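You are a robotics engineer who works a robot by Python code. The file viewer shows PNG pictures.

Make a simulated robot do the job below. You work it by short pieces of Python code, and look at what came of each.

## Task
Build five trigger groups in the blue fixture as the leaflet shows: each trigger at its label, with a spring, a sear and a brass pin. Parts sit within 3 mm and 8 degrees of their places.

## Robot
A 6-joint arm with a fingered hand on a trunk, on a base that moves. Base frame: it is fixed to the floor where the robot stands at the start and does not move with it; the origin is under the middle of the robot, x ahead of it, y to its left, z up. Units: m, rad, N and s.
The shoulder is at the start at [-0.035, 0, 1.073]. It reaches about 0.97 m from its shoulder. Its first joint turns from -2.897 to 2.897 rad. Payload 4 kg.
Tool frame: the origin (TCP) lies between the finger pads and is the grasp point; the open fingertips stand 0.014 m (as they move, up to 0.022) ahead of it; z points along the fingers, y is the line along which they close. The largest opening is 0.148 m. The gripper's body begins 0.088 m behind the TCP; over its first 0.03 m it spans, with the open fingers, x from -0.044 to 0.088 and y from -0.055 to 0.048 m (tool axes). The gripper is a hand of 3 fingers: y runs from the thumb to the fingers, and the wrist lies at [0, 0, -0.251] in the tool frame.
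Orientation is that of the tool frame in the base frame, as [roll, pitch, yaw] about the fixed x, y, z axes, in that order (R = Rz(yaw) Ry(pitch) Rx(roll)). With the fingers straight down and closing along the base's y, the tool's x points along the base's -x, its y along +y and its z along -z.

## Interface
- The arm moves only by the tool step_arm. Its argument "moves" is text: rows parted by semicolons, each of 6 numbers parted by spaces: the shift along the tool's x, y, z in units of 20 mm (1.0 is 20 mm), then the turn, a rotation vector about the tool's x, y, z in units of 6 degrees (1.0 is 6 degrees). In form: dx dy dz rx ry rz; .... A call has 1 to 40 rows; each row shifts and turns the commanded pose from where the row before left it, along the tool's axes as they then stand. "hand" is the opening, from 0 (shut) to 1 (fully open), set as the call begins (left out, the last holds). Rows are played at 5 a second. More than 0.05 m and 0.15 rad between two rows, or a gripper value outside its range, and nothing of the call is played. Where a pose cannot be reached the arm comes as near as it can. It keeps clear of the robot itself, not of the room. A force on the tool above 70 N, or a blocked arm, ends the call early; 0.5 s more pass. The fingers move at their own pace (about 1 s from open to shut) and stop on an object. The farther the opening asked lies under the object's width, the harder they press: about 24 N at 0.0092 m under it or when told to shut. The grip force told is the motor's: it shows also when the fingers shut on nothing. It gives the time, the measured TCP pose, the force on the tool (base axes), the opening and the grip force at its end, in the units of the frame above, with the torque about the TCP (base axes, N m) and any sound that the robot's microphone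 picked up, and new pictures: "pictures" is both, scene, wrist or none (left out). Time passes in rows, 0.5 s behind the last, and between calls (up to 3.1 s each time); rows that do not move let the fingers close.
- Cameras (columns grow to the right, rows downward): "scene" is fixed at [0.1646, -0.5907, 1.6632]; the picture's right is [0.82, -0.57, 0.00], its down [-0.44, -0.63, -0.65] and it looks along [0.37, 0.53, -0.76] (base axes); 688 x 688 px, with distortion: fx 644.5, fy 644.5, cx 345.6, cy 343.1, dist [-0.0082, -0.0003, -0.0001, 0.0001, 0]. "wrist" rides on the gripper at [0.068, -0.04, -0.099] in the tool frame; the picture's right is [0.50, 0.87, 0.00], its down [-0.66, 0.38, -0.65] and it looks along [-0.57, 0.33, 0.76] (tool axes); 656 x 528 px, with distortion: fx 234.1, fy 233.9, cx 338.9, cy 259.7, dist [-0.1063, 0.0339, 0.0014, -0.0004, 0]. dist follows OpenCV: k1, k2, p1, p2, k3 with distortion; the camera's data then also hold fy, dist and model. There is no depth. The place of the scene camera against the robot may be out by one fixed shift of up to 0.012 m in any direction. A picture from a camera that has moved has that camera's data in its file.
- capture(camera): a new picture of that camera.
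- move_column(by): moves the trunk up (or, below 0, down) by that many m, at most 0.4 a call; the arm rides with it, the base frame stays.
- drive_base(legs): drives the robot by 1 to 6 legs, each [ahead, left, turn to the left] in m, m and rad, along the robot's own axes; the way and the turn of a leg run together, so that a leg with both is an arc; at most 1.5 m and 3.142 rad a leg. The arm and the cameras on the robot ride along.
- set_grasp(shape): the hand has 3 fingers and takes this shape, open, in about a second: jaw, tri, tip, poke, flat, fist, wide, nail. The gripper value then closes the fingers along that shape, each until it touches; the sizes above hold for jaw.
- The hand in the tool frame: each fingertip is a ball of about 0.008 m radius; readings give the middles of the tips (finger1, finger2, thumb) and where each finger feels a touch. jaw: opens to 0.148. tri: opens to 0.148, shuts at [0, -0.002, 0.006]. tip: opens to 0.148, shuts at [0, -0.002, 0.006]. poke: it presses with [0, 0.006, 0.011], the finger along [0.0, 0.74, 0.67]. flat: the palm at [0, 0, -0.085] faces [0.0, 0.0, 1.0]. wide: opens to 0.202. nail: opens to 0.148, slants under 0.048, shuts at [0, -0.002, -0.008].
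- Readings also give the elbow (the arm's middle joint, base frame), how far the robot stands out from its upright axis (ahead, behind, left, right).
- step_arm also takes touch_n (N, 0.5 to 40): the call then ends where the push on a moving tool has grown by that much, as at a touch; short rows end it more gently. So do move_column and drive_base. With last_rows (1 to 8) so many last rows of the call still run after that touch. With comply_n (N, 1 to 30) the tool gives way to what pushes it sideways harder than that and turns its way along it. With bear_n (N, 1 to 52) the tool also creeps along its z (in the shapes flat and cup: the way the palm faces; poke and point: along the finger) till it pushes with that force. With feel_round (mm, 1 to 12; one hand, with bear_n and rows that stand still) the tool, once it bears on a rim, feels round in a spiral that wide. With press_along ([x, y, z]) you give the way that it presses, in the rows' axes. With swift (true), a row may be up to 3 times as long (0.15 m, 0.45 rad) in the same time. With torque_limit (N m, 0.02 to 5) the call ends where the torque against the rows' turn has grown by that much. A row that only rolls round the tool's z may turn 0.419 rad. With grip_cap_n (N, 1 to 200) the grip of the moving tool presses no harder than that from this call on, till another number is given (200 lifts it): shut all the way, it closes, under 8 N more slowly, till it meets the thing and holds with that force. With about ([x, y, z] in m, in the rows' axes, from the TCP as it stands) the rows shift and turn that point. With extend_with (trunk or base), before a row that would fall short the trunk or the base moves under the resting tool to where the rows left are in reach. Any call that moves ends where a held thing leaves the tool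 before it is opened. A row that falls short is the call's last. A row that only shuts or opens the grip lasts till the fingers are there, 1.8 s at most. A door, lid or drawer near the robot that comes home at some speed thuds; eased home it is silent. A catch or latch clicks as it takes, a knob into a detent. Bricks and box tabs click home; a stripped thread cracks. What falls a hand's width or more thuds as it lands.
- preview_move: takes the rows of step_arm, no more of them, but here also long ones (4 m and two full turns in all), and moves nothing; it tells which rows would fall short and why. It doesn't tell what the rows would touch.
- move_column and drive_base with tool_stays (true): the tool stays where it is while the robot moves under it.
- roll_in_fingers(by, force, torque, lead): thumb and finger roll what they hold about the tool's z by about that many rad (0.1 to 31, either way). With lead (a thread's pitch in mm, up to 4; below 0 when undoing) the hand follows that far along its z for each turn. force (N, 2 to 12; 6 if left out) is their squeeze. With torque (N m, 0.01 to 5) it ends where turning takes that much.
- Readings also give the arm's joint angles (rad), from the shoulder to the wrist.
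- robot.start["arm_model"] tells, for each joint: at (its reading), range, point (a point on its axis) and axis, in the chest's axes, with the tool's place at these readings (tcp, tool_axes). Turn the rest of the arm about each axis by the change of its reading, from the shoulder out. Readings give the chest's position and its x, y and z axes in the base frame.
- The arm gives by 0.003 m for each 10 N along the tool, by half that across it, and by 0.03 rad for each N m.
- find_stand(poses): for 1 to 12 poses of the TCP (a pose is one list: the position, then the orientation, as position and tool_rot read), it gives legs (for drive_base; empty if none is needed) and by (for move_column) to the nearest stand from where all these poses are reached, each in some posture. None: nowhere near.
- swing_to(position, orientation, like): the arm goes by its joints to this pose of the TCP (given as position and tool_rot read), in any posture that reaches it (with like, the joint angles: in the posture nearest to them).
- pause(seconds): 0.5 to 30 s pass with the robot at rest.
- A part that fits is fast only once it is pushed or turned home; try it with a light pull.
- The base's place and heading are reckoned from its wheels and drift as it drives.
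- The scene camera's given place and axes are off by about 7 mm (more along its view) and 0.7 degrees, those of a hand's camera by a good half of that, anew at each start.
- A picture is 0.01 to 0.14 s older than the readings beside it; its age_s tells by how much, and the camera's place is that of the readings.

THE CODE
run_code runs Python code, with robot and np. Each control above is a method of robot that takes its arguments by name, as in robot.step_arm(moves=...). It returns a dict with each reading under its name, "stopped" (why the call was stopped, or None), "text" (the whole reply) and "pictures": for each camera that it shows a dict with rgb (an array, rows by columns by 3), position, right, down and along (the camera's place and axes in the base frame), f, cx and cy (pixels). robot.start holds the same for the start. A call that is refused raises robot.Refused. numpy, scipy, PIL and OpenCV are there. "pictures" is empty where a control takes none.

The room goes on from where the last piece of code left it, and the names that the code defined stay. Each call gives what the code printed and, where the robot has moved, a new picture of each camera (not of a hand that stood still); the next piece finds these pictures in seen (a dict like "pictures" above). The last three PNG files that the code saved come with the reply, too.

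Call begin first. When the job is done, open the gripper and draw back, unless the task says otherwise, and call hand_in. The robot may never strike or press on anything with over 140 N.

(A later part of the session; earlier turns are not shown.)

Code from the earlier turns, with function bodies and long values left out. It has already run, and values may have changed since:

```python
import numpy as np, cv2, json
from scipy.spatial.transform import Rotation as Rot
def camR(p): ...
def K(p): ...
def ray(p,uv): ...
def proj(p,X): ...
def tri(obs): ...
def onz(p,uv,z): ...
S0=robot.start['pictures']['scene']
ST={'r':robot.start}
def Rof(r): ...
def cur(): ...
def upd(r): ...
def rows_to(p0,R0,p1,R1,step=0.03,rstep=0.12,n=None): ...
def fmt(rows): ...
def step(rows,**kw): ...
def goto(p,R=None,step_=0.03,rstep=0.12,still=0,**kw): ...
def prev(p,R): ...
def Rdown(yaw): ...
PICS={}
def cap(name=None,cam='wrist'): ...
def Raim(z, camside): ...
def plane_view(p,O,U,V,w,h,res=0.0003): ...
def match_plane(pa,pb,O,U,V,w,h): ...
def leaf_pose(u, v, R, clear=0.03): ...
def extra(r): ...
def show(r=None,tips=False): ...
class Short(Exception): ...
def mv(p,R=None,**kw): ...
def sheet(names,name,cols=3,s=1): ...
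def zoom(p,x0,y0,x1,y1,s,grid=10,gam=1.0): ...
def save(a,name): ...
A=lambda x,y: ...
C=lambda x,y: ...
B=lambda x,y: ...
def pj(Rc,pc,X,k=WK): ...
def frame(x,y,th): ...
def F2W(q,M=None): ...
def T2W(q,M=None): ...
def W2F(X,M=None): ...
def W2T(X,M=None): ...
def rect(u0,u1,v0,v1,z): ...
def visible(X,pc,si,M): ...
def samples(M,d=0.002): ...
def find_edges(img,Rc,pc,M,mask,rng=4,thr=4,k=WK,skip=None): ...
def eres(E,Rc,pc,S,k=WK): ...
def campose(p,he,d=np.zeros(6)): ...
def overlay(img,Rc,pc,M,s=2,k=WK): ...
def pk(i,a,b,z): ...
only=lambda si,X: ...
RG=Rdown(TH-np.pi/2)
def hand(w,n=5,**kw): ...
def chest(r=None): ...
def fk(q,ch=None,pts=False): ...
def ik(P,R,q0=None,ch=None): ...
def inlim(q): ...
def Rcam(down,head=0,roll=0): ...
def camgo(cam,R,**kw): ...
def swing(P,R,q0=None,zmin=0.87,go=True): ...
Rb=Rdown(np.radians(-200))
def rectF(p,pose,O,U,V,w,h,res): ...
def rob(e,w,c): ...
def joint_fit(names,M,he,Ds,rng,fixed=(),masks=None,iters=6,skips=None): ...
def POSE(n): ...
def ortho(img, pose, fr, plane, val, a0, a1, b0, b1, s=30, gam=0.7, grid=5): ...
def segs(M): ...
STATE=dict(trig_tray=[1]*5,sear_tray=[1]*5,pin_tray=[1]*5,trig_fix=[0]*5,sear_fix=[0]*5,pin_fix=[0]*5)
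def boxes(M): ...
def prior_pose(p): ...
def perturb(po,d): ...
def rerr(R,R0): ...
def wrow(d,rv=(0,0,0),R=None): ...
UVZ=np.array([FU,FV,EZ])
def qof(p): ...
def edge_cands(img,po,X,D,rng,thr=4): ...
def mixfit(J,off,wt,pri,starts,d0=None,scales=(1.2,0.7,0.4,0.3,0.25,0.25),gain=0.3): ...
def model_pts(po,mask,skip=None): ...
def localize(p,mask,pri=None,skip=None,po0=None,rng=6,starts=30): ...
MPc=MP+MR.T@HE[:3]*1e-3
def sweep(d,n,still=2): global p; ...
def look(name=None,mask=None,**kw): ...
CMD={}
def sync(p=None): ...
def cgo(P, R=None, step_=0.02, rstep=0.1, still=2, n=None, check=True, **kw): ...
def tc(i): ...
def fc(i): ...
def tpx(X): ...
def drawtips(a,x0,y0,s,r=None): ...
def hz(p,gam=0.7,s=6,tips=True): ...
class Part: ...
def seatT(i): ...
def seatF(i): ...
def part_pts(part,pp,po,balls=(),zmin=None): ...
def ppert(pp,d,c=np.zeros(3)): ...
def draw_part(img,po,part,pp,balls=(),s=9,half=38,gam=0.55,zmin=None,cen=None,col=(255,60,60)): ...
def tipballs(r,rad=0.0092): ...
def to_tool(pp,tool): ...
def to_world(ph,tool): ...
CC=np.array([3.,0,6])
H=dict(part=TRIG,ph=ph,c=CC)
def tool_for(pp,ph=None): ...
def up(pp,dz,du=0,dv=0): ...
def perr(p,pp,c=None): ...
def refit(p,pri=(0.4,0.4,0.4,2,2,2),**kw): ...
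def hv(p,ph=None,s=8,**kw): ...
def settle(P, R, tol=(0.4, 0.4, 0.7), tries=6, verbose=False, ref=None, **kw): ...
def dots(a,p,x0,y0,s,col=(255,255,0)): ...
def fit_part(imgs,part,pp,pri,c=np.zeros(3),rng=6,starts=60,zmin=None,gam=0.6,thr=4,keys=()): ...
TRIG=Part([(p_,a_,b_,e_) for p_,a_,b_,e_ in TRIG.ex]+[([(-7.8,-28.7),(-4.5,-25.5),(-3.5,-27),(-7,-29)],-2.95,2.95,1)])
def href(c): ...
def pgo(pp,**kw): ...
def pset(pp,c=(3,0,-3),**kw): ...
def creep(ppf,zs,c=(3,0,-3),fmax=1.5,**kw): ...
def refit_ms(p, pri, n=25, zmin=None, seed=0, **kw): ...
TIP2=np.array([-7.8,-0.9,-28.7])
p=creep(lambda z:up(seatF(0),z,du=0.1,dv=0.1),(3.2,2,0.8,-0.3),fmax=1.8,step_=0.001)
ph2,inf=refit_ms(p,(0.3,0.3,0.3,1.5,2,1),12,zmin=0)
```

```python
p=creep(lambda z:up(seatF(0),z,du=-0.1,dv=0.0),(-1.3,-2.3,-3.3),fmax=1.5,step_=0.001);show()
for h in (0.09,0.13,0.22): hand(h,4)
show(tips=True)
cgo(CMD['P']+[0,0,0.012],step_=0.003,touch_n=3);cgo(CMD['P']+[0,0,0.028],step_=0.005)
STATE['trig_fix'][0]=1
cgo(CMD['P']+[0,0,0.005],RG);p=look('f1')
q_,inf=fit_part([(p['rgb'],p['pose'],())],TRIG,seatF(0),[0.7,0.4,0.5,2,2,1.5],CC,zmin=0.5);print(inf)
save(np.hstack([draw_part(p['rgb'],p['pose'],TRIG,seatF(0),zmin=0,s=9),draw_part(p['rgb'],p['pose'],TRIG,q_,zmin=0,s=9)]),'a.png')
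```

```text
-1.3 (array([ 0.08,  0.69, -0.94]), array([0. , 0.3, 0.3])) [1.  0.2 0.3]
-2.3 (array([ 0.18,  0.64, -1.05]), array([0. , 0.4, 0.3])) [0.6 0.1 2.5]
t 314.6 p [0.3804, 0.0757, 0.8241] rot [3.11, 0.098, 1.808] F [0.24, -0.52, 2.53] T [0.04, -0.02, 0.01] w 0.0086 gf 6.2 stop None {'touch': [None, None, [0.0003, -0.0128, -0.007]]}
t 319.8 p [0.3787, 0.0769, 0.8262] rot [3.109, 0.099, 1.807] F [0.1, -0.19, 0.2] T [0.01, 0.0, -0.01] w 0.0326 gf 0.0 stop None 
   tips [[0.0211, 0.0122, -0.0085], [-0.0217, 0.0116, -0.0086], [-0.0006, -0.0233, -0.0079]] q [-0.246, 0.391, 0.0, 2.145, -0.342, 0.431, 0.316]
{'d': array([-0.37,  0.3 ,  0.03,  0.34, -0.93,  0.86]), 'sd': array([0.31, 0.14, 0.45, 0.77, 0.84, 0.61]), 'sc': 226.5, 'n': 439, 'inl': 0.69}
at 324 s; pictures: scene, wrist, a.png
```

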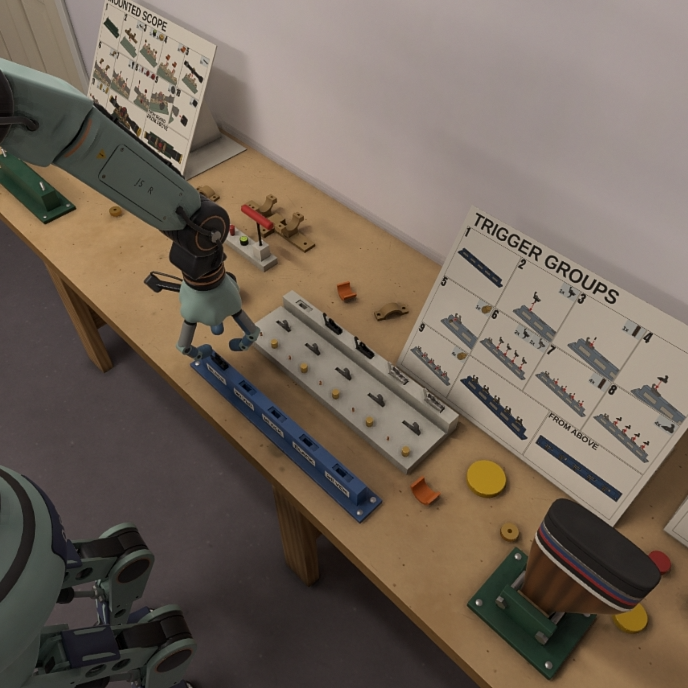

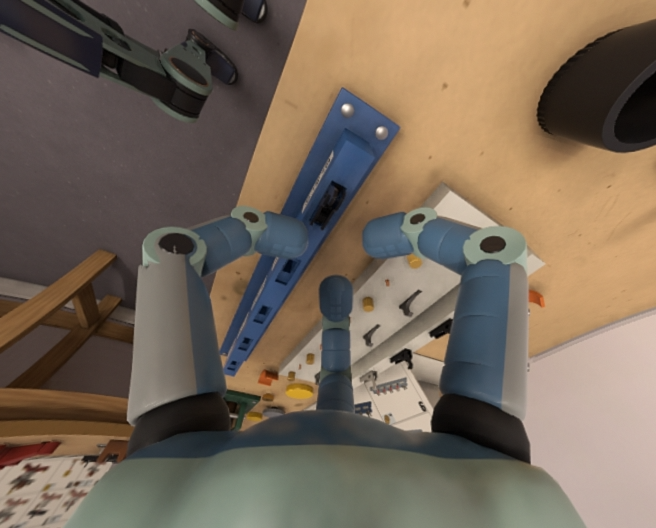

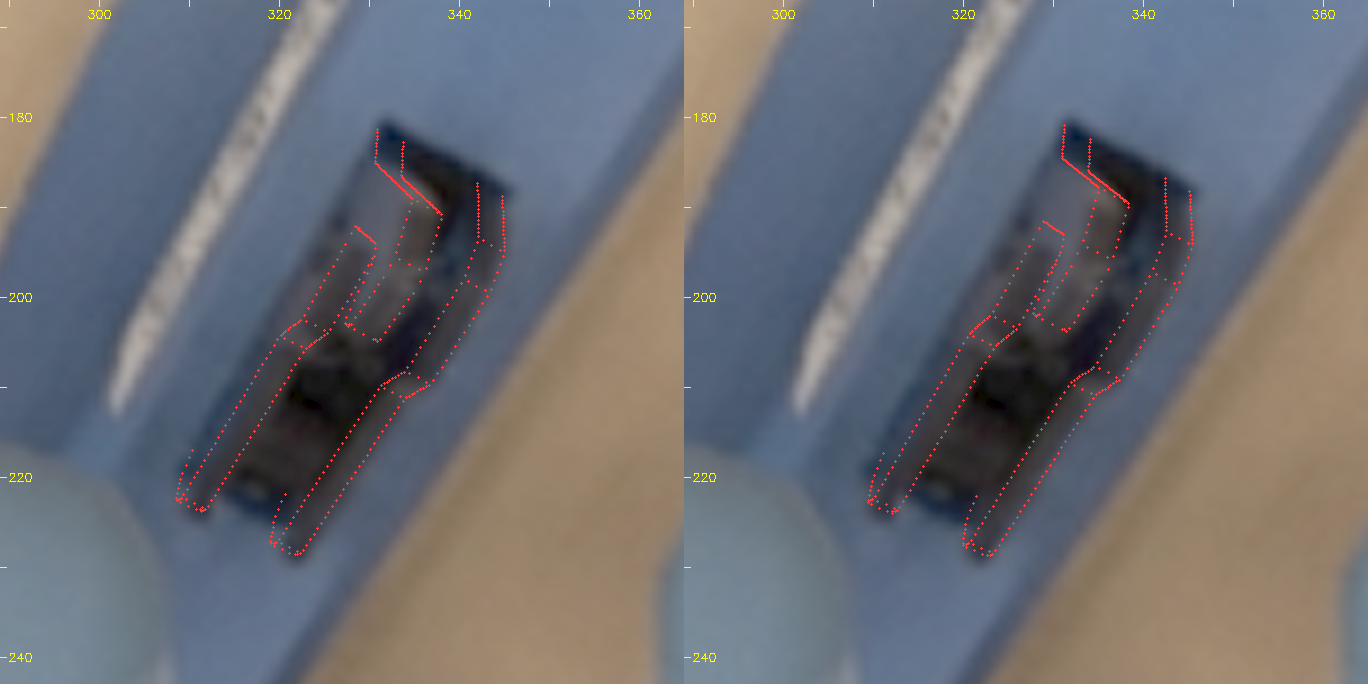

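```python
hand(0.04,4)
def camset(cam,R,**kw): return cgo(np.array(cam)-R@MPc,R,**kw)
cgo(F2W((-140,0,890)),RG);cgo(F2W((-140,-40,890)),Rdown(np.radians(-140)));camset(F2W((-139,0,980)),Rb)
camset(F2W((-139,0,905)),Rb,step_=0.01,still=3);show();p=look('k1');print(p['q'],W2F(p['pose'][1]))
camset(F2W((-122,1,905)),Rb,step_=0.01,still=3);p=look('k2');print(p['q'],W2F(p['pose'][1]))
camset(F2W((-139,11,905)),Rb,step_=0.01,still=3);p=look('k3');print(p['q'],W2F(p['pose'][1]))
save(np.vstack([ortho(PICS[n]['rgb'],PICS[n]['pose'],F2W,'z',824.5,-166,-120,-7,7,32,0.45) for n in ('k1','k2','k3')]),'a.png')
```

```text
t 334.2 p [0.2937, 0.0632, 0.8059] rot [-3.137, 0.0, -0.339] F [0.27, 0.22, -0.28] T [0.02, -0.02, -0.01] w 0.0066 gf 0.1 stop None 
{'n': 203, 'inl': 0.91, 'd': [-1.4, -0.1, -0.7, 0.2, -0.2, 0.0], 'sd': [0.04, 0.1, 0.14]} [-140.43     1.078  904.092]
{'n': 208, 'inl': 0.83, 'd': [-0.5, 0.7, -0.7, 0.1, -0.1, -0.1], 'sd': [0.03, 0.09, 0.13]} [-122.8946    1.3903  905.2401]
{'n': 256, 'inl': 0.82, 'd': [0.1, -0.7, -0.1, 0.9, -0.5, 0.2], 'sd': [0.04, 0.1, 0.13]} [-139.9337   11.0021  904.9887]
at 336 s; pictures: scene, wrist, a.png
```

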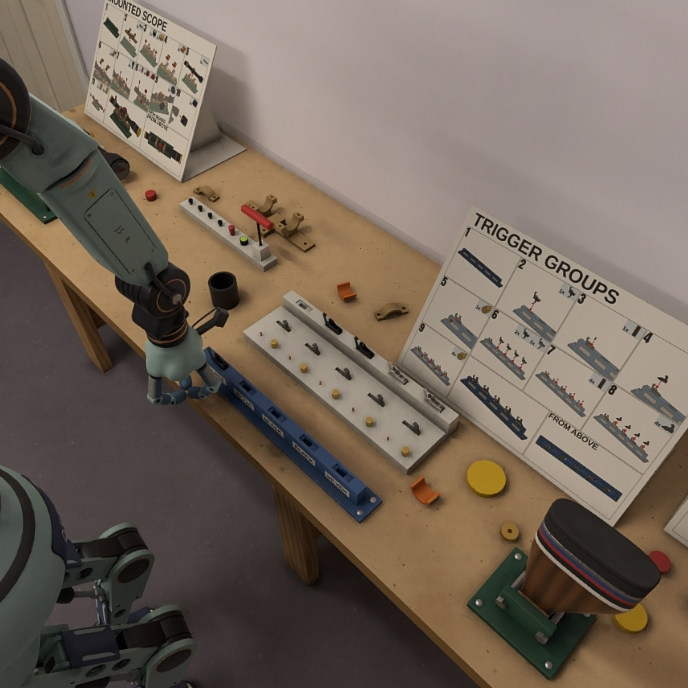

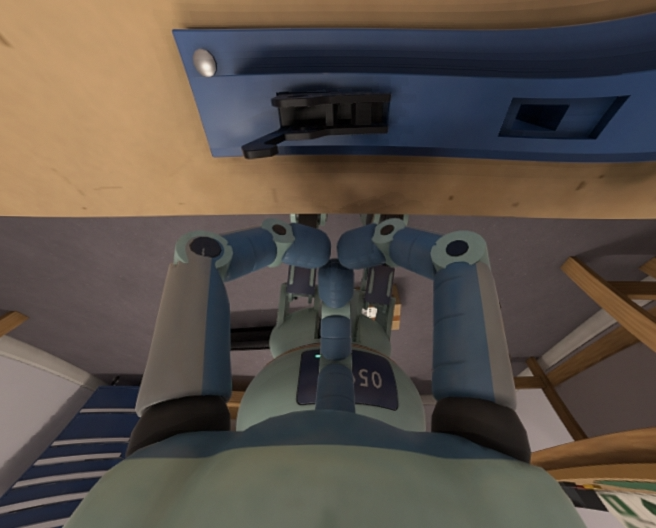

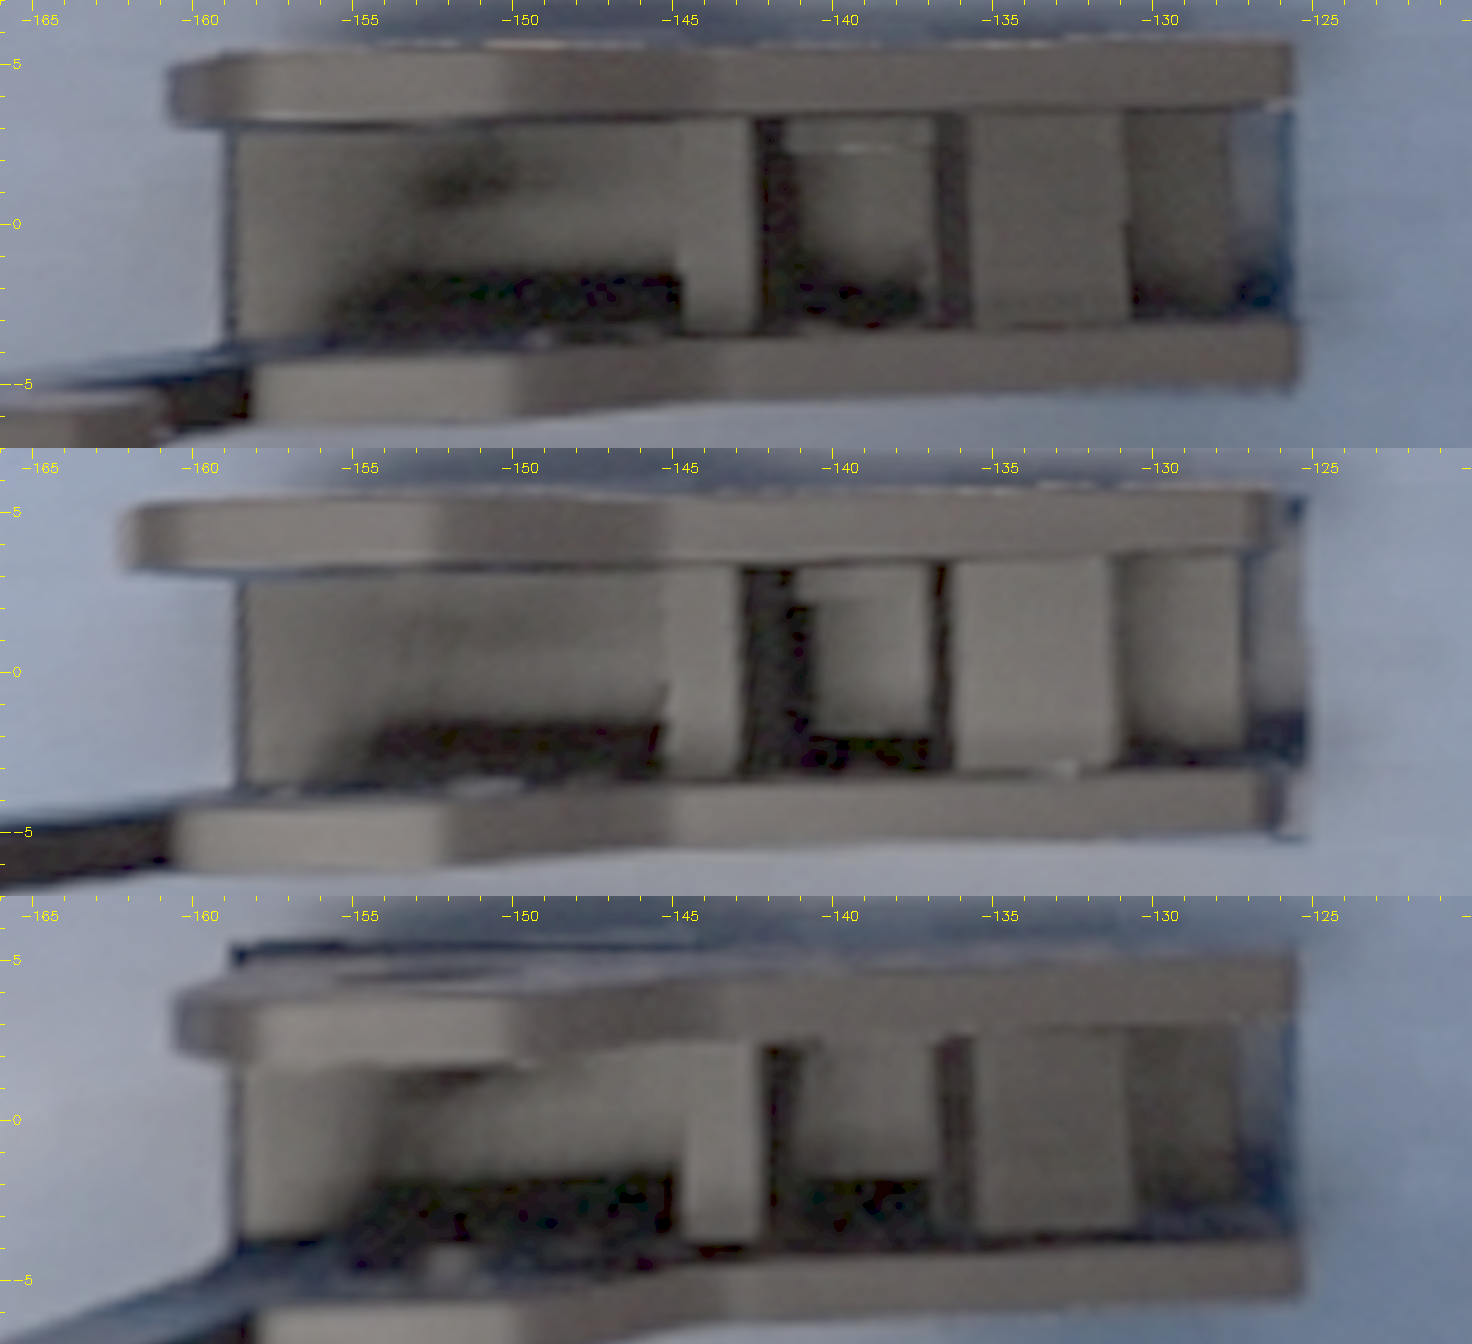

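```python
cgo(F2W((-139,-68,885)),Rb,step_=0.01);cgo(F2W((-139,-20,890)),Rdown(np.radians(-140)));cgo(F2W((-130,60,880)),RG)
hand(0.16,4)
def locate_cyl(views,x0,r,z0,z1):
    pass
PIN0=np.array([-129.1,18.1])
p,e=settle(T2W((*PIN0,850)),RG,tol=(0.6,0.6,1.5));PICS['pv1']=p
def circ(c,r,z,n=40): a=np.linspace(0,2*np.pi,n,endpoint=False);return np.c_[c[0]+r*np.cos(a),c[1]+r*np.sin(a),np.full(n,z)]
save(np.vstack([np.hstack([ortho(q['rgb'],po,T2W,'z',z,u-9,u+9,9,27,22,0.7) for q,po in [(p,p['pose']),(PICS['c8'],POSE('c8')),(PICS['c3'],POSE('c3')),(PICS['s3'],POSE('s3'))]]) for u,z in ((-129,809.6),(-165,804))]),'a.png')
```

```text
at 349 s; pictures: scene, wrist, a.png
```

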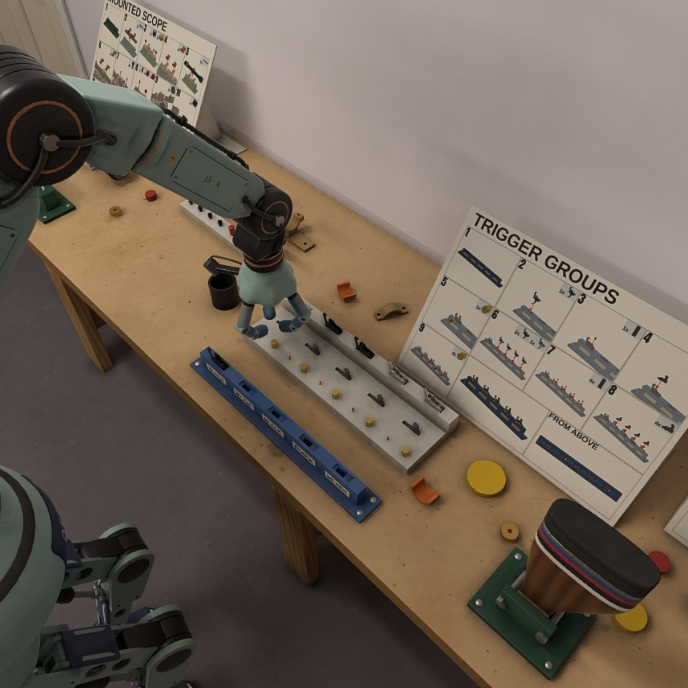

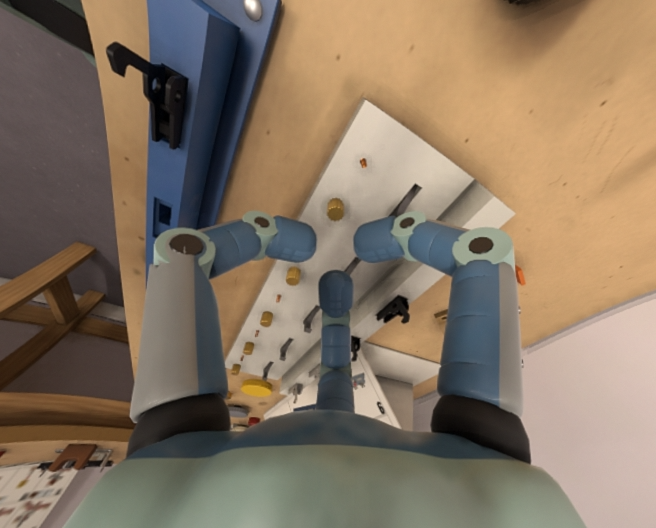

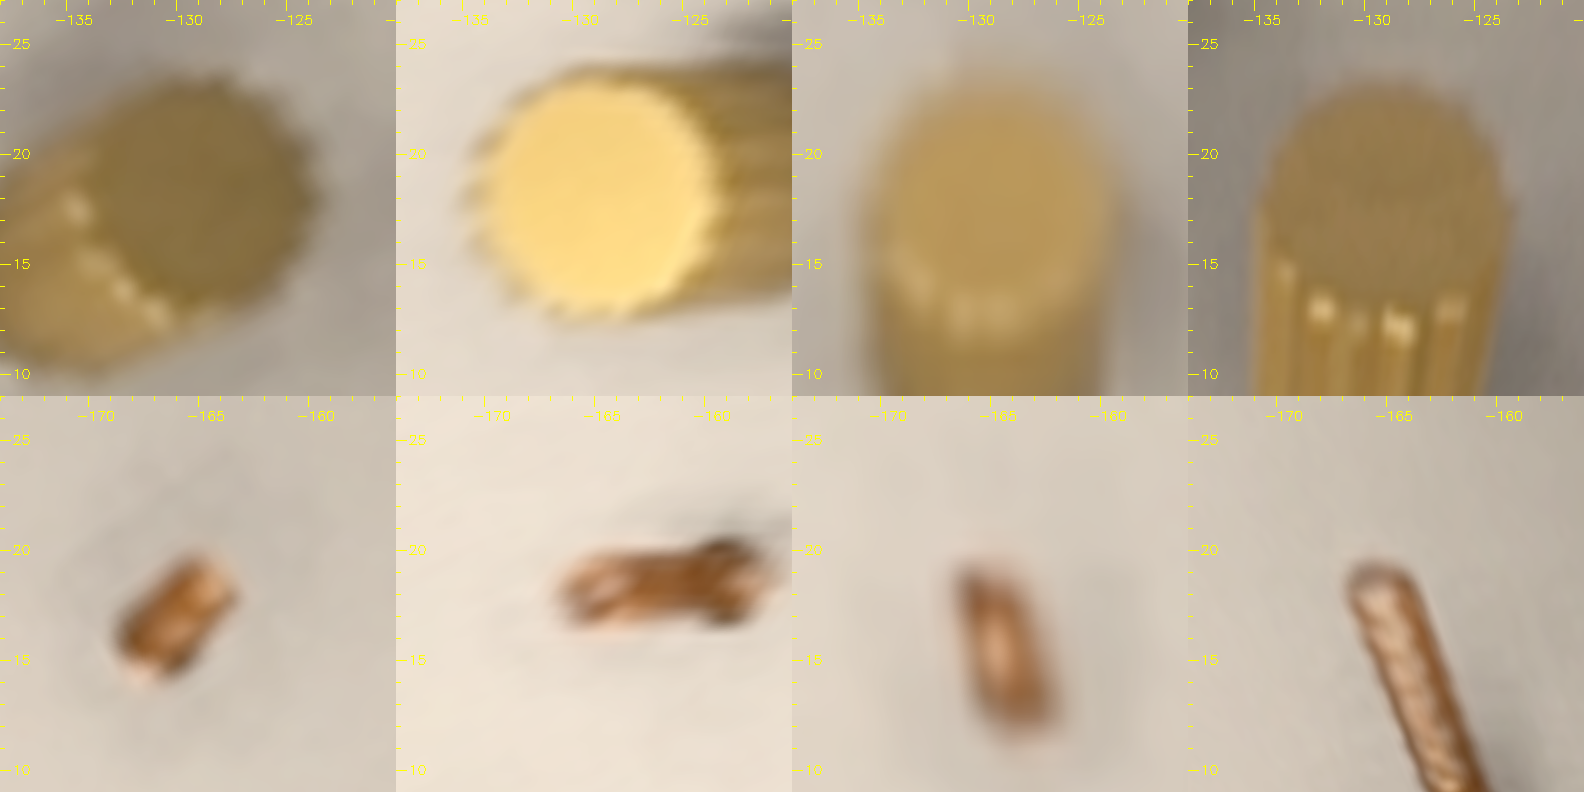

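```python
ims=[]
for z in (808.2,806.3,803.5,799.5):
    p,e=settle(T2W((-129.1,18.0,z)),RG,tol=(0.5,0.5,0.6),step_=0.004)
    r=hand(0.0,8,grip_cap_n=3);p=look();t=np.array(r['fingertips'])*1000
    print(W2T(p['tool'][0]).round(1),'r',np.hypot(t[:,0],t[:,1]).round(1),'z',t[:,2],'w',r['width'],r['gripper_force'],r.get('touch'),(UVZ@r['mean force']).round(1))
    ims.append(zoom(p,300,215,372,295,6,gam=0.7));hand(0.16,5)
cgo(T2W((-129.1,18,825)),step_=0.005)
save(np.hstack(ims),'a.png')
```

```text
[-129.5   18.1  808.4] r [10.1 11.6 12.6] z [-8.3 -7.9 -8.1] w 0.0066 3.4 [[0.0051, 0.0022, -0.0006], [-0.0063, 0.0031, -0.0021], [-0.0007, -0.0058, -0.0007]] [ 0.2 -0.3  1. ]
[-129.5   18.3  806.3] r [11.2 12.2 11.6] z [-9.  -8.1 -9.2] w 0.0089 3.4 [[0.0047, 0.0024, -0.0046], [-0.0053, 0.0026, -0.0046], [0.0001, -0.0061, -0.004]] [0.2 0.1 0.7]
[-129.6   18.3  802.9] r [11.2 12.6 13.6] z [-7.9 -7.8 -7.7] w 0.0089 3.6 [[0.0042, 0.0039, -0.0081], [-0.0051, 0.003, -0.0085], [0.0006, -0.0068, -0.008]] [ 0.1 -0.1  0.1]
[-128.9   17.5  799. ] r [13.2 13.1 12.3] z [-8.1 -8.1 -8.5] w 0.0094 3.3 [[0.0047, 0.0027, -0.0079], [-0.005, 0.0033, -0.0077], [0.0, -0.0061, -0.0089]] [-0.1  0.   0.2]
at 376 s; pictures: scene, wrist, a.png
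```

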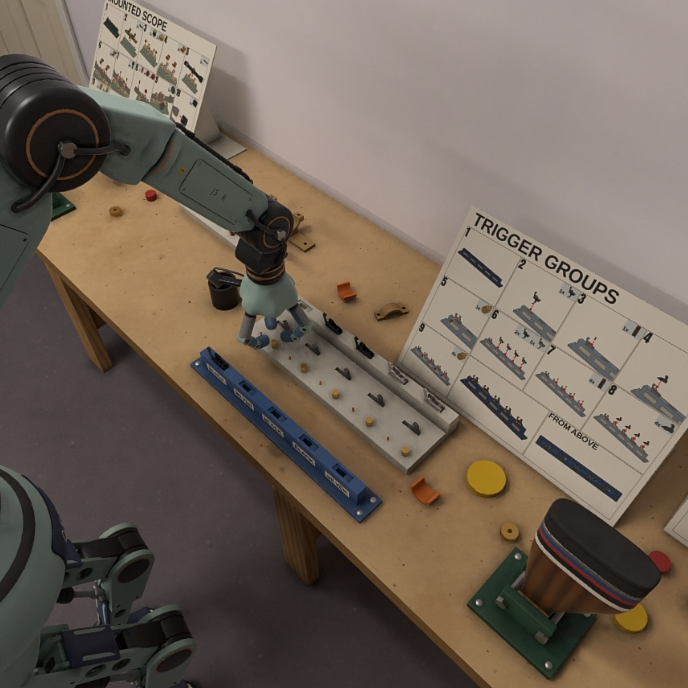

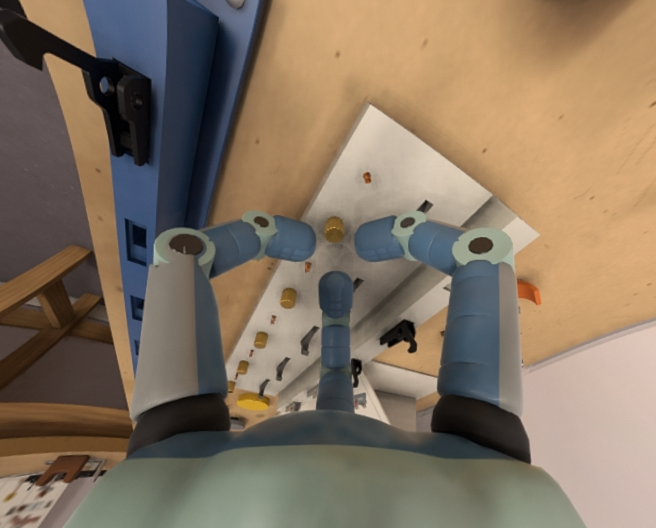

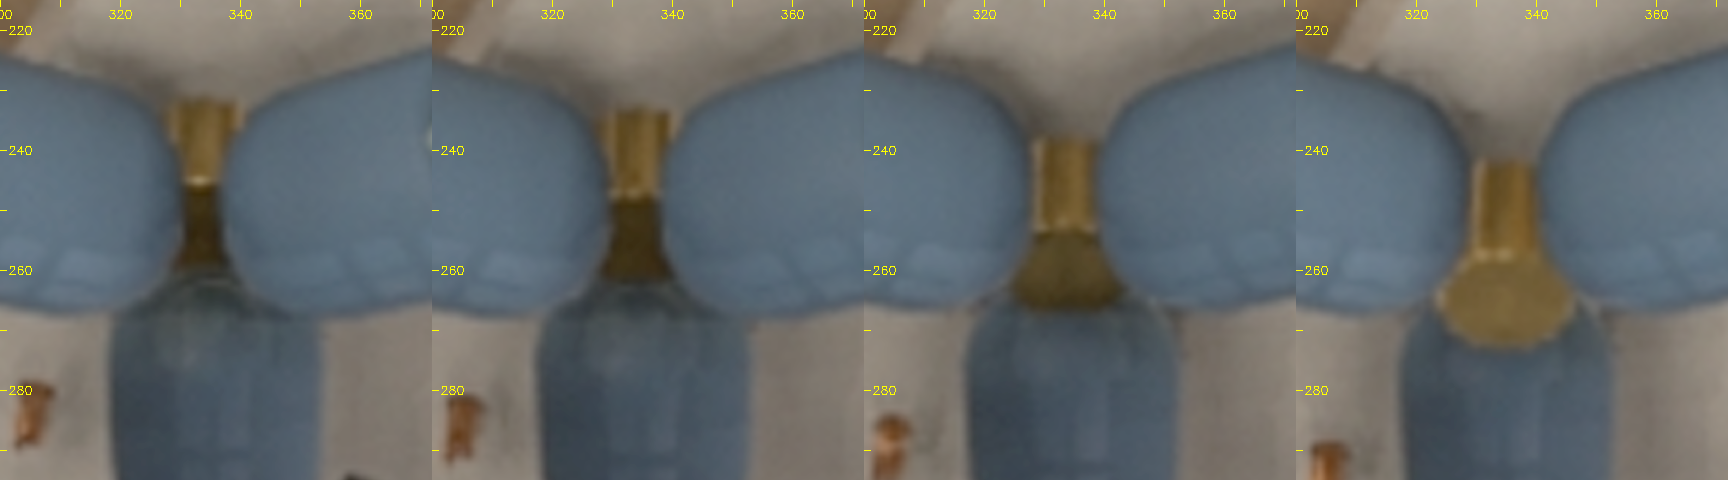

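```python
SPR=lambda i:np.array([tc(i)-12.9,18.1])
hand(0.09,4)
cgo(T2W((*SPR(0),822)),RG,step_=0.01)
p,e=settle(T2W((*SPR(0),800.0)),RG,tol=(0.4,0.4,0.5),step_=0.004,verbose=True)
ims=[zoom(p,310,215,360,280,9,gam=0.7)]
r=hand(0.0,8,grip_cap_n=4);p=look();show(tips=True);print(W2T(p['tool'][0]));ims.append(zoom(p,310,215,360,280,9,gam=0.7))
cgo(CMD['P']+[0,0,0.006],step_=0.001);p=look();show(tips=True);ims.append(zoom(p,310,215,360,280,9,gam=0.7))
cgo(CMD['P']+[0,0,0.014],step_=0.002);p=look();show(tips=True);ims.append(zoom(p,310,215,360,280,9,gam=0.7))
save(np.hstack(ims),'a.png')
```

```text
e [-0.62  0.17 -1.09] [-2.   2.2  1.9] 0.87 [0.06, 0.0, -0.49]
  e [-0.67  0.12 -1.09] [-2.   2.2  2. ] 0.88 [0.27, -0.42, 0.19]
  e [ 0.13 -0.6   0.51] [-2.2  2.5  2.1] 0.88 [-0.36, -0.13, -0.05]
  e [0.11 0.8  0.5 ] [-1.8  2.1  2.3] 0.86 [0.2, -0.22, -0.21]
  e [0.11 0.82 0.52] [-1.8  2.2  2.2] 0.88 [0.07, 0.12, -0.04]
  e [ 0.13 -0.62 -0.47] [-1.2  2.1  2.3] 0.87 [-0.31, -0.07, 0.19]
t 386.3 p [0.4684, 0.1109, 0.7998] rot [-3.14, -0.002, 1.749] F [0.07, -0.09, 0.42] T [-0.01, -0.01, 0.01] w 0.0 gf 3.6 stop None {'touch': [[-0.0002, 0.0029, -0.0045], [-0.0019, 0.0026, -0.0043], [-0.0017, -0.0007, -0.0049]]}
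   tips [[0.0065, 0.0042, -0.0072], [-0.007, 0.0042, -0.0077], [-0.0004, -0.0074, -0.0094]] q [-0.218, 0.609, 0.0, 1.766, -0.063, 0.604, 0.087]
[-164.9141   17.4314  799.6549]
t 388.2 p [0.4687, 0.1106, 0.8066] rot [-3.14, -0.002, 1.749] F [-0.25, -0.18, 0.01] T [0.05, -0.03, -0.01] w 0.0003 gf 3.4 stop None 
   tips [[0.0074, 0.0024, -0.0082], [-0.0072, 0.0029, -0.0084], [-0.0004, -0.0074, -0.0094]] q [-0.218, 0.595, 0.0, 1.768, -0.061, 0.616, 0.086]
t 390.6 p [0.4686, 0.1109, 0.8212] rot [-3.14, -0.002, 1.749] F [0.11, 0.23, 0.24] T [0.0, 0.0, 0.0] w 0.0003 gf 4.3 stop None 
   tips [[0.0074, 0.0024, -0.0082], [-0.0072, 0.0029, -0.0084], [0.0003, -0.0061, -0.0089]] q [-0.22, 0.569, 0.0, 1.77, -0.059, 0.641, 0.086]
at 391 s; pictures: scene, wrist, a.png
```

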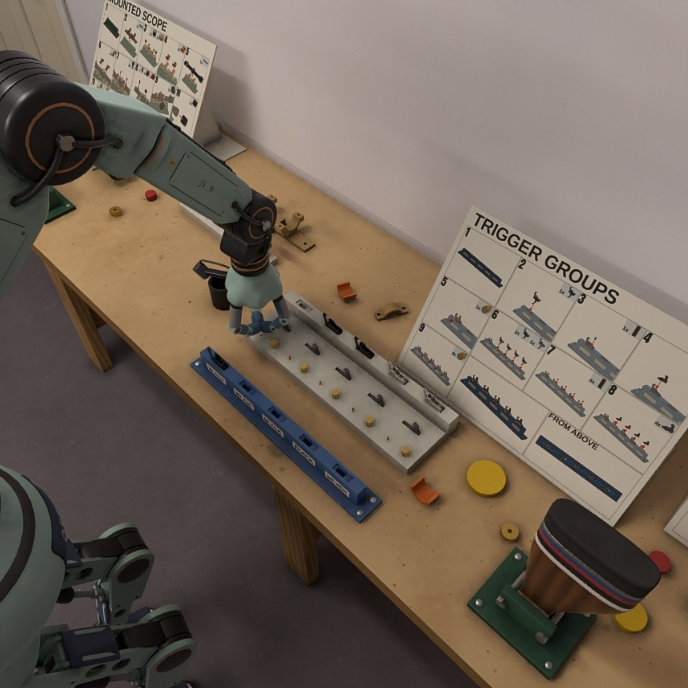

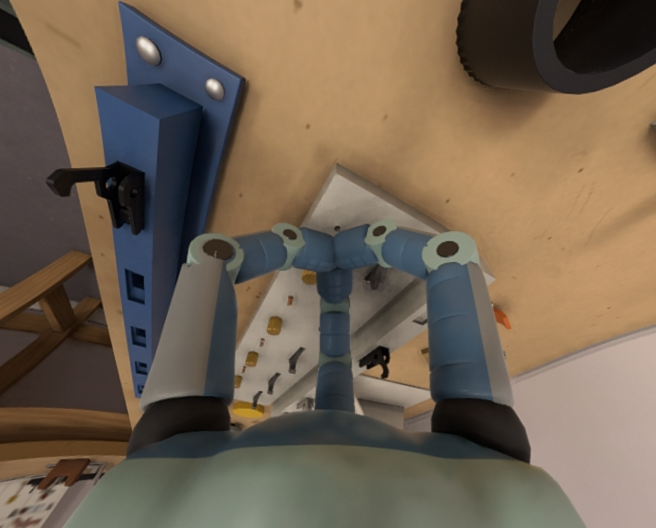

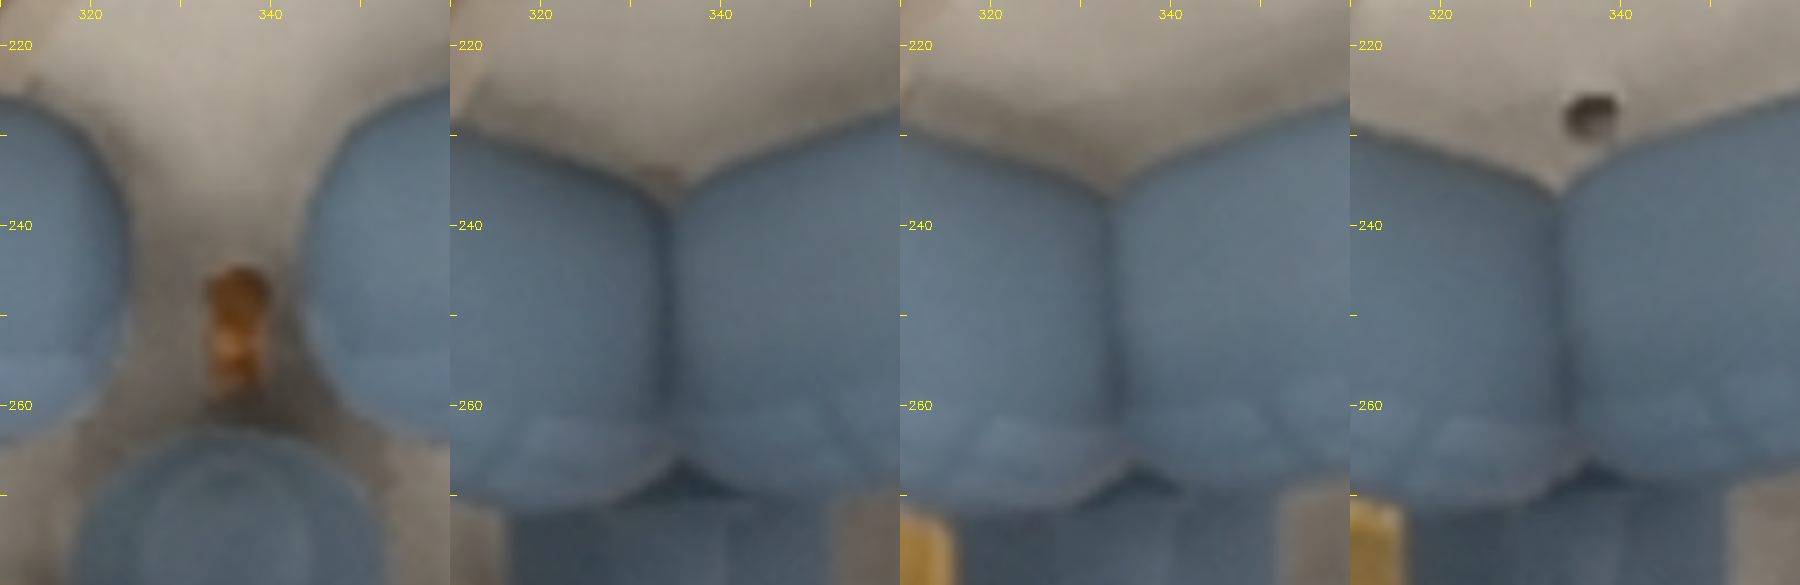

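```python
cgo(T2W((-150,10,900)),RG,step_=0.01);p=look()
a=zoom(p,230,130,450,260,4,gam=0.8)
PI=np.array([0.325,-0.36,1.335]);zI=np.array([0.52,-0.72,-0.46]);zI/=np.linalg.norm(zI)
vray=PI-S0['position'];vray/=np.linalg.norm(vray)
RI=Raim(zI,-vray)@Rot.from_euler('z',np.radians(120)).as_matrix()
for k in (0,120,240):
    R_=Raim(zI,-vray)@Rot.from_euler('z',np.radians(k)).as_matrix();q,e=ik(PI,R_,[0.8,-0.2,0,1.9,0,0.5,0]);print(k,q.round(2),e,inlim(q))
print(ST['r']['joint angles'],proj(S0,PI))
save(a,'a.png')
```

```text
0 [ 0.84 -0.38  0.    1.92 -0.11  0.41  3.04] 1.7618556672750464e-15 False
120 [ 0.84 -0.38  0.    1.92 -0.11  0.41 -1.15] 8.69968133575705e-16 True
240 [ 0.84 -0.38  0.    1.92 -0.11  0.41  0.94] 1.803460187290592e-15 True
[-0.194, 0.407, 0.0, 1.777, -0.044, 0.794, 0.044] [[344.4568 339.4293]]
at 393 s; pictures: scene, wrist, a.png
```

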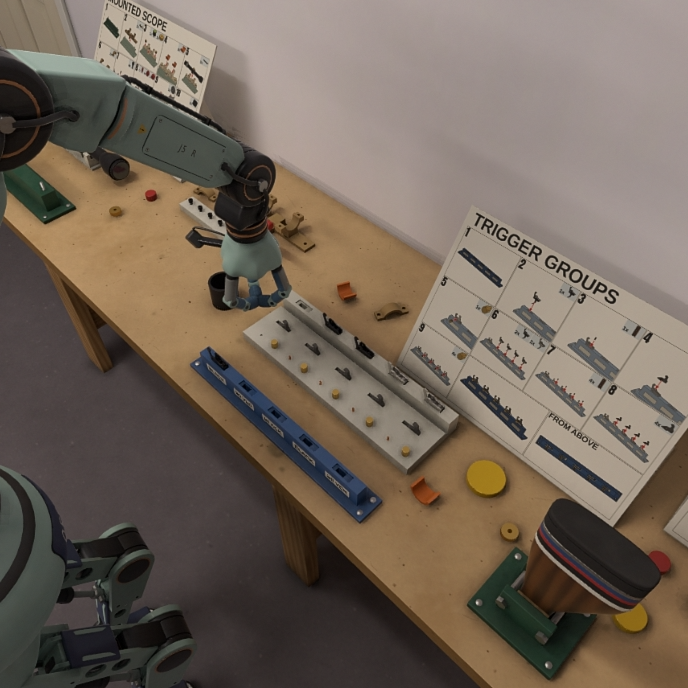

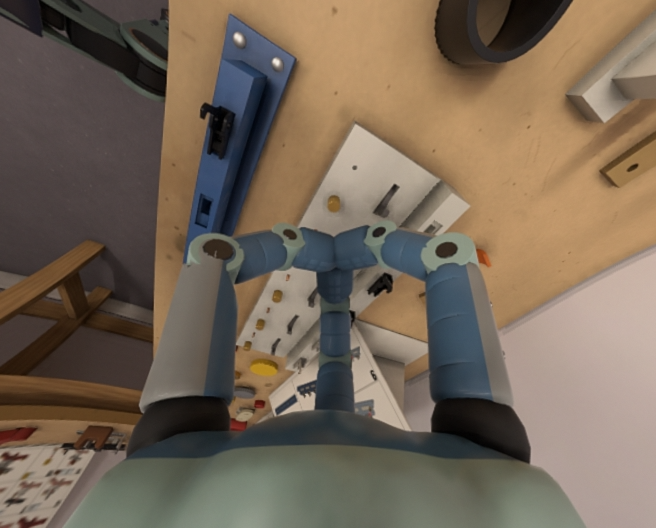

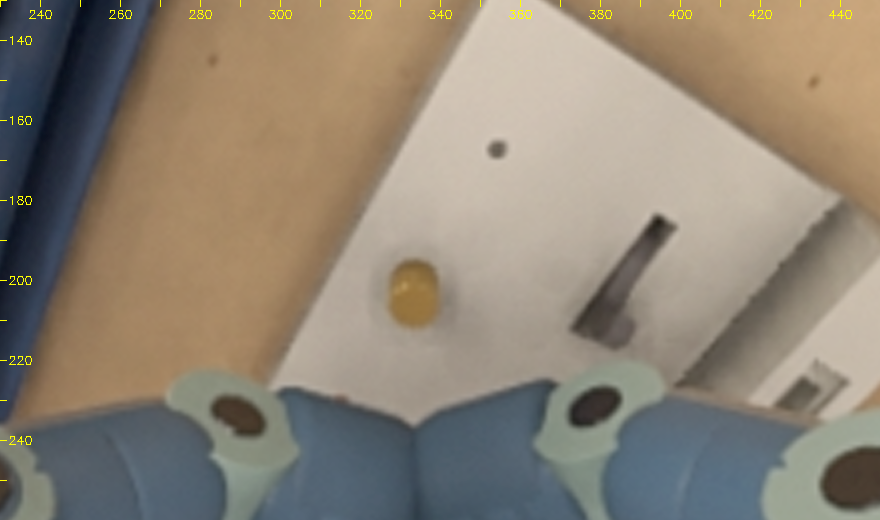

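```python
PI=np.array(S0['position'])+0.33*np.array(S0['along']);zI=np.array([0.55,-0.76,-0.34]);zI/=np.linalg.norm(zI);vray=np.array(S0['along'])
def RIk(k): return Raim(zI,-vray)@Rot.from_euler('z',np.radians(k)).as_matrix()
def pathcheck(P0,R0,P1,R1,q0=None,n=16):
    q=np.array(ST['r']['joint angles']) if q0 is None else q0;rv=Rot.from_matrix(R0.T@R1).as_rotvec();Q=[]
    for t in np.linspace(0,1,n+1):
        q,e=ik(P0+(P1-P0)*t,R0@Rot.from_rotvec(rv*t).as_matrix(),q);Q.append(q)
        if e>1e-4 or not inlim(q): print('bad at',t,q.round(2));return None
    Q=np.array(Q);print('min|j5|',np.abs(Q[:,5]).min().round(2),'end',q.round(2));return q
PM=np.array([0.40,-0.10,1.12]);RM=Raim([0.3,-0.25,-0.92],RG@np.array([0.866,-0.5,0]))
q=pathcheck(CMD['P'],CMD['R'],PM,RM);q=pathcheck(PM,RM,PI,RIk(210),q)
def scap(name=None):
    p=robot.capture(camera='scene')['pictures']['scene'];p['r']=ST['r'];p['tcp']=cur()
    if name:PICS[name]=p
    return p
def szoom(p,half=35,s=9,gam=0.7,off=(0,0,0)):
    c=proj(p,p['tcp'][0]+p['tcp'][1]@np.array(off))[0].round();return zoom(p,c[0]-half,c[1]-half,c[0]+half,c[1]+half,s,gam=gam)
if q is not None:
    cgo(PM,RM,step_=0.025);cgo(PI,RIk(210),step_=0.025,still=3);show(tips=True);a=scap('i1')
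    cgo(PI,RIk(300),still=3);b=scap('i2');save(np.hstack([szoom(a,50,7),szoom(b,50,7)]),'a.png')
```

```text
min|j5| 0.79 end [ 0.12 -0.2   0.    2.   -0.26  0.85 -0.13]
min|j5| 0.43 end [ 1.12 -0.34  0.    1.78  0.53  0.43 -0.26]
t 398.1 p [0.3582, -0.2234, 1.2282] rot [2.453, 0.264, 1.22] F [0.0, -0.3, -0.2] T [0.02, -0.03, -0.01] w 0.0003 gf 4.1 stop None {'out of reach, approached as far as the arm can': "row 7 (row 7: the arm would meet the robot's body; short by 0.006 m and 0.017 rad)"}
Traceback (most recent call last):
  File "code62", line 19, in <module>
    cgo(PM,RM,step_=0.025);cgo(PI,RIk(210),step_=0.025,still=3);show(tips=True);a=scap('i1')
                           ~~~^^^^^^^^^^^^^^^^^^^^^^^^^^^^^^^^^
  File "code31", line 16, in cgo
    if check: show(r);raise Short()
                      ^^^^^^^^^^^^^
Short
at 398 s; pictures: scene, wrist
```

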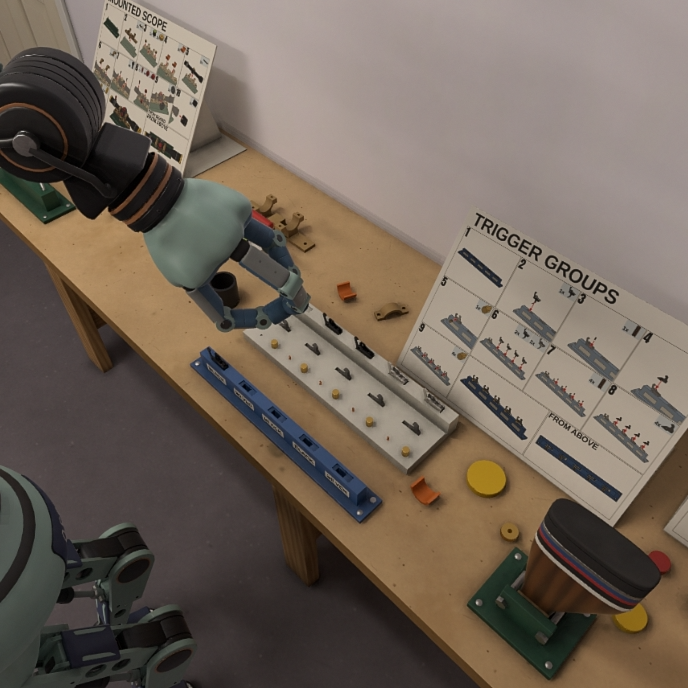

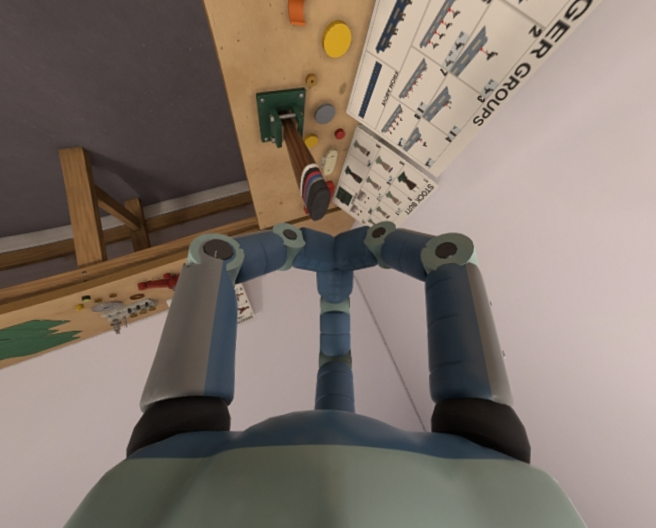

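```python
CMD['P'],CMD['R']=cur()
PI=np.array([0.425,-0.40,1.42]);vray=PI-S0['position'];print(np.linalg.norm(vray));vray/=np.linalg.norm(vray)
zI=np.array([0.52,-0.80,-0.30]);zI/=np.linalg.norm(zI);print(zI@vray)
q=pathcheck(CMD['P'],CMD['R'],PI,RIk(210));t=prev(PI,RIk(210));print(t)
if q is not None and 'every row' in t:
    cgo(PI,RIk(210),step_=0.025,still=3);show(tips=True);a=scap('i1')
    cgo(PI,RIk(300),still=3);b=scap('i2');save(np.hstack([szoom(a,50,7),szoom(b,50,7)]),'a.png')
```

```text
0.4041297935069871
0.13806663760958165
min|j5| 0.43 end [ 0.67 -0.14  0.    1.54 -0.66  0.48  1.23]
would fall short: row 1, 2, 3, 4 (row 1: the arm would meet the robot's body; short by 0.034 m and 0.14 rad; another posture of the arm reaches the last pose; with extend_with the robot looks for a place from which the rows are in reach)
fingertips at the last pose, as now bent (base frame): [[0.425, -0.391, 1.428], [0.415, -0.396, 1.423], [0.421, -0.389, 1.418]]
at 398 s; pictures: scene, wrist
```

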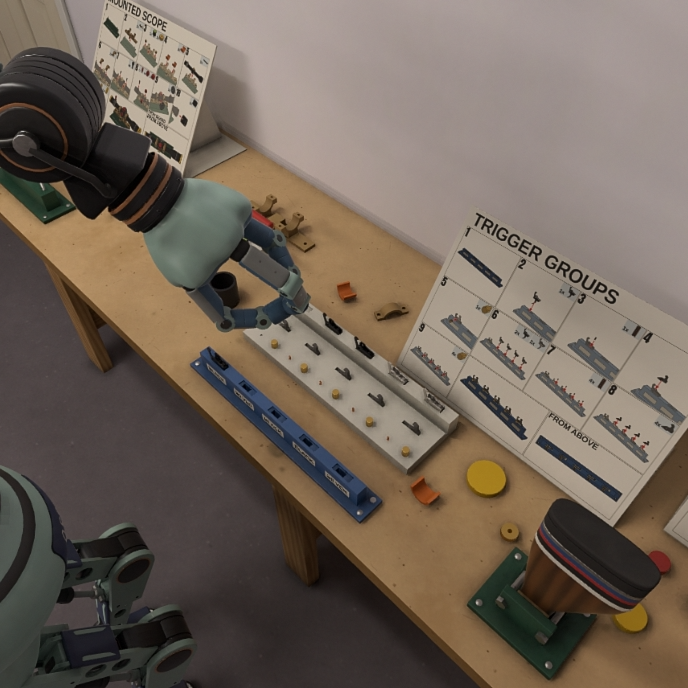

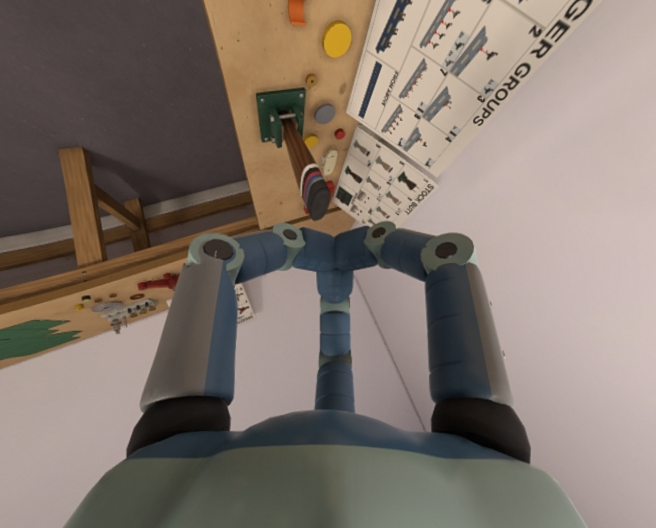

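```python
print(ST['r']['joint angles'])
PW=np.array([0.47,-0.29,1.26]);RW=CMD['R'].copy()
q=pathcheck(CMD['P'],CMD['R'],PW,RW);q=pathcheck(PW,RW,PI,RIk(210),q)
cgo(PW,RW);t=prev(PI,RIk(210));print(t)
if 'every row' in t:
    cgo(PI,RIk(210),step_=0.025,still=3);show(tips=True);a=scap('i1')
    cgo(PI,RIk(300),still=3);b=scap('i2');save(np.hstack([szoom(a,50,7),szoom(b,50,7)]),'a.png')
```

```text
[0.546, -0.408, 0.0, 2.023, -0.021, 0.66, -0.239]
min|j5| 0.66 end [ 0.55 -0.07  0.    1.59 -0.01  0.75 -0.25]
min|j5| 0.45 end [ 0.67 -0.14  0.    1.54 -0.66  0.48  1.23]
every row is in reach
fingertips at the last pose, as now bent (base frame): [[0.426, -0.393, 1.428], [0.416, -0.398, 1.424], [0.422, -0.391, 1.418]]
t 403.2 p [0.4247, -0.3989, 1.4196] rot [1.899, -0.402, 0.442] F [0.24, -0.22, 0.26] T [0.01, 0.0, -0.01] w 0.0003 gf 3.7 stop None {'touch': [[0.0028, 0.0006, -0.0032], None, None]}
   tips [[0.0066, 0.0025, -0.0076], [-0.0068, 0.0033, -0.0072], [0.0003, -0.0061, -0.0089]] q [0.66, -0.136, 0.0, 1.543, -0.688, 0.478, 1.26]
at 407 s; pictures: scene, wrist, a.png
```

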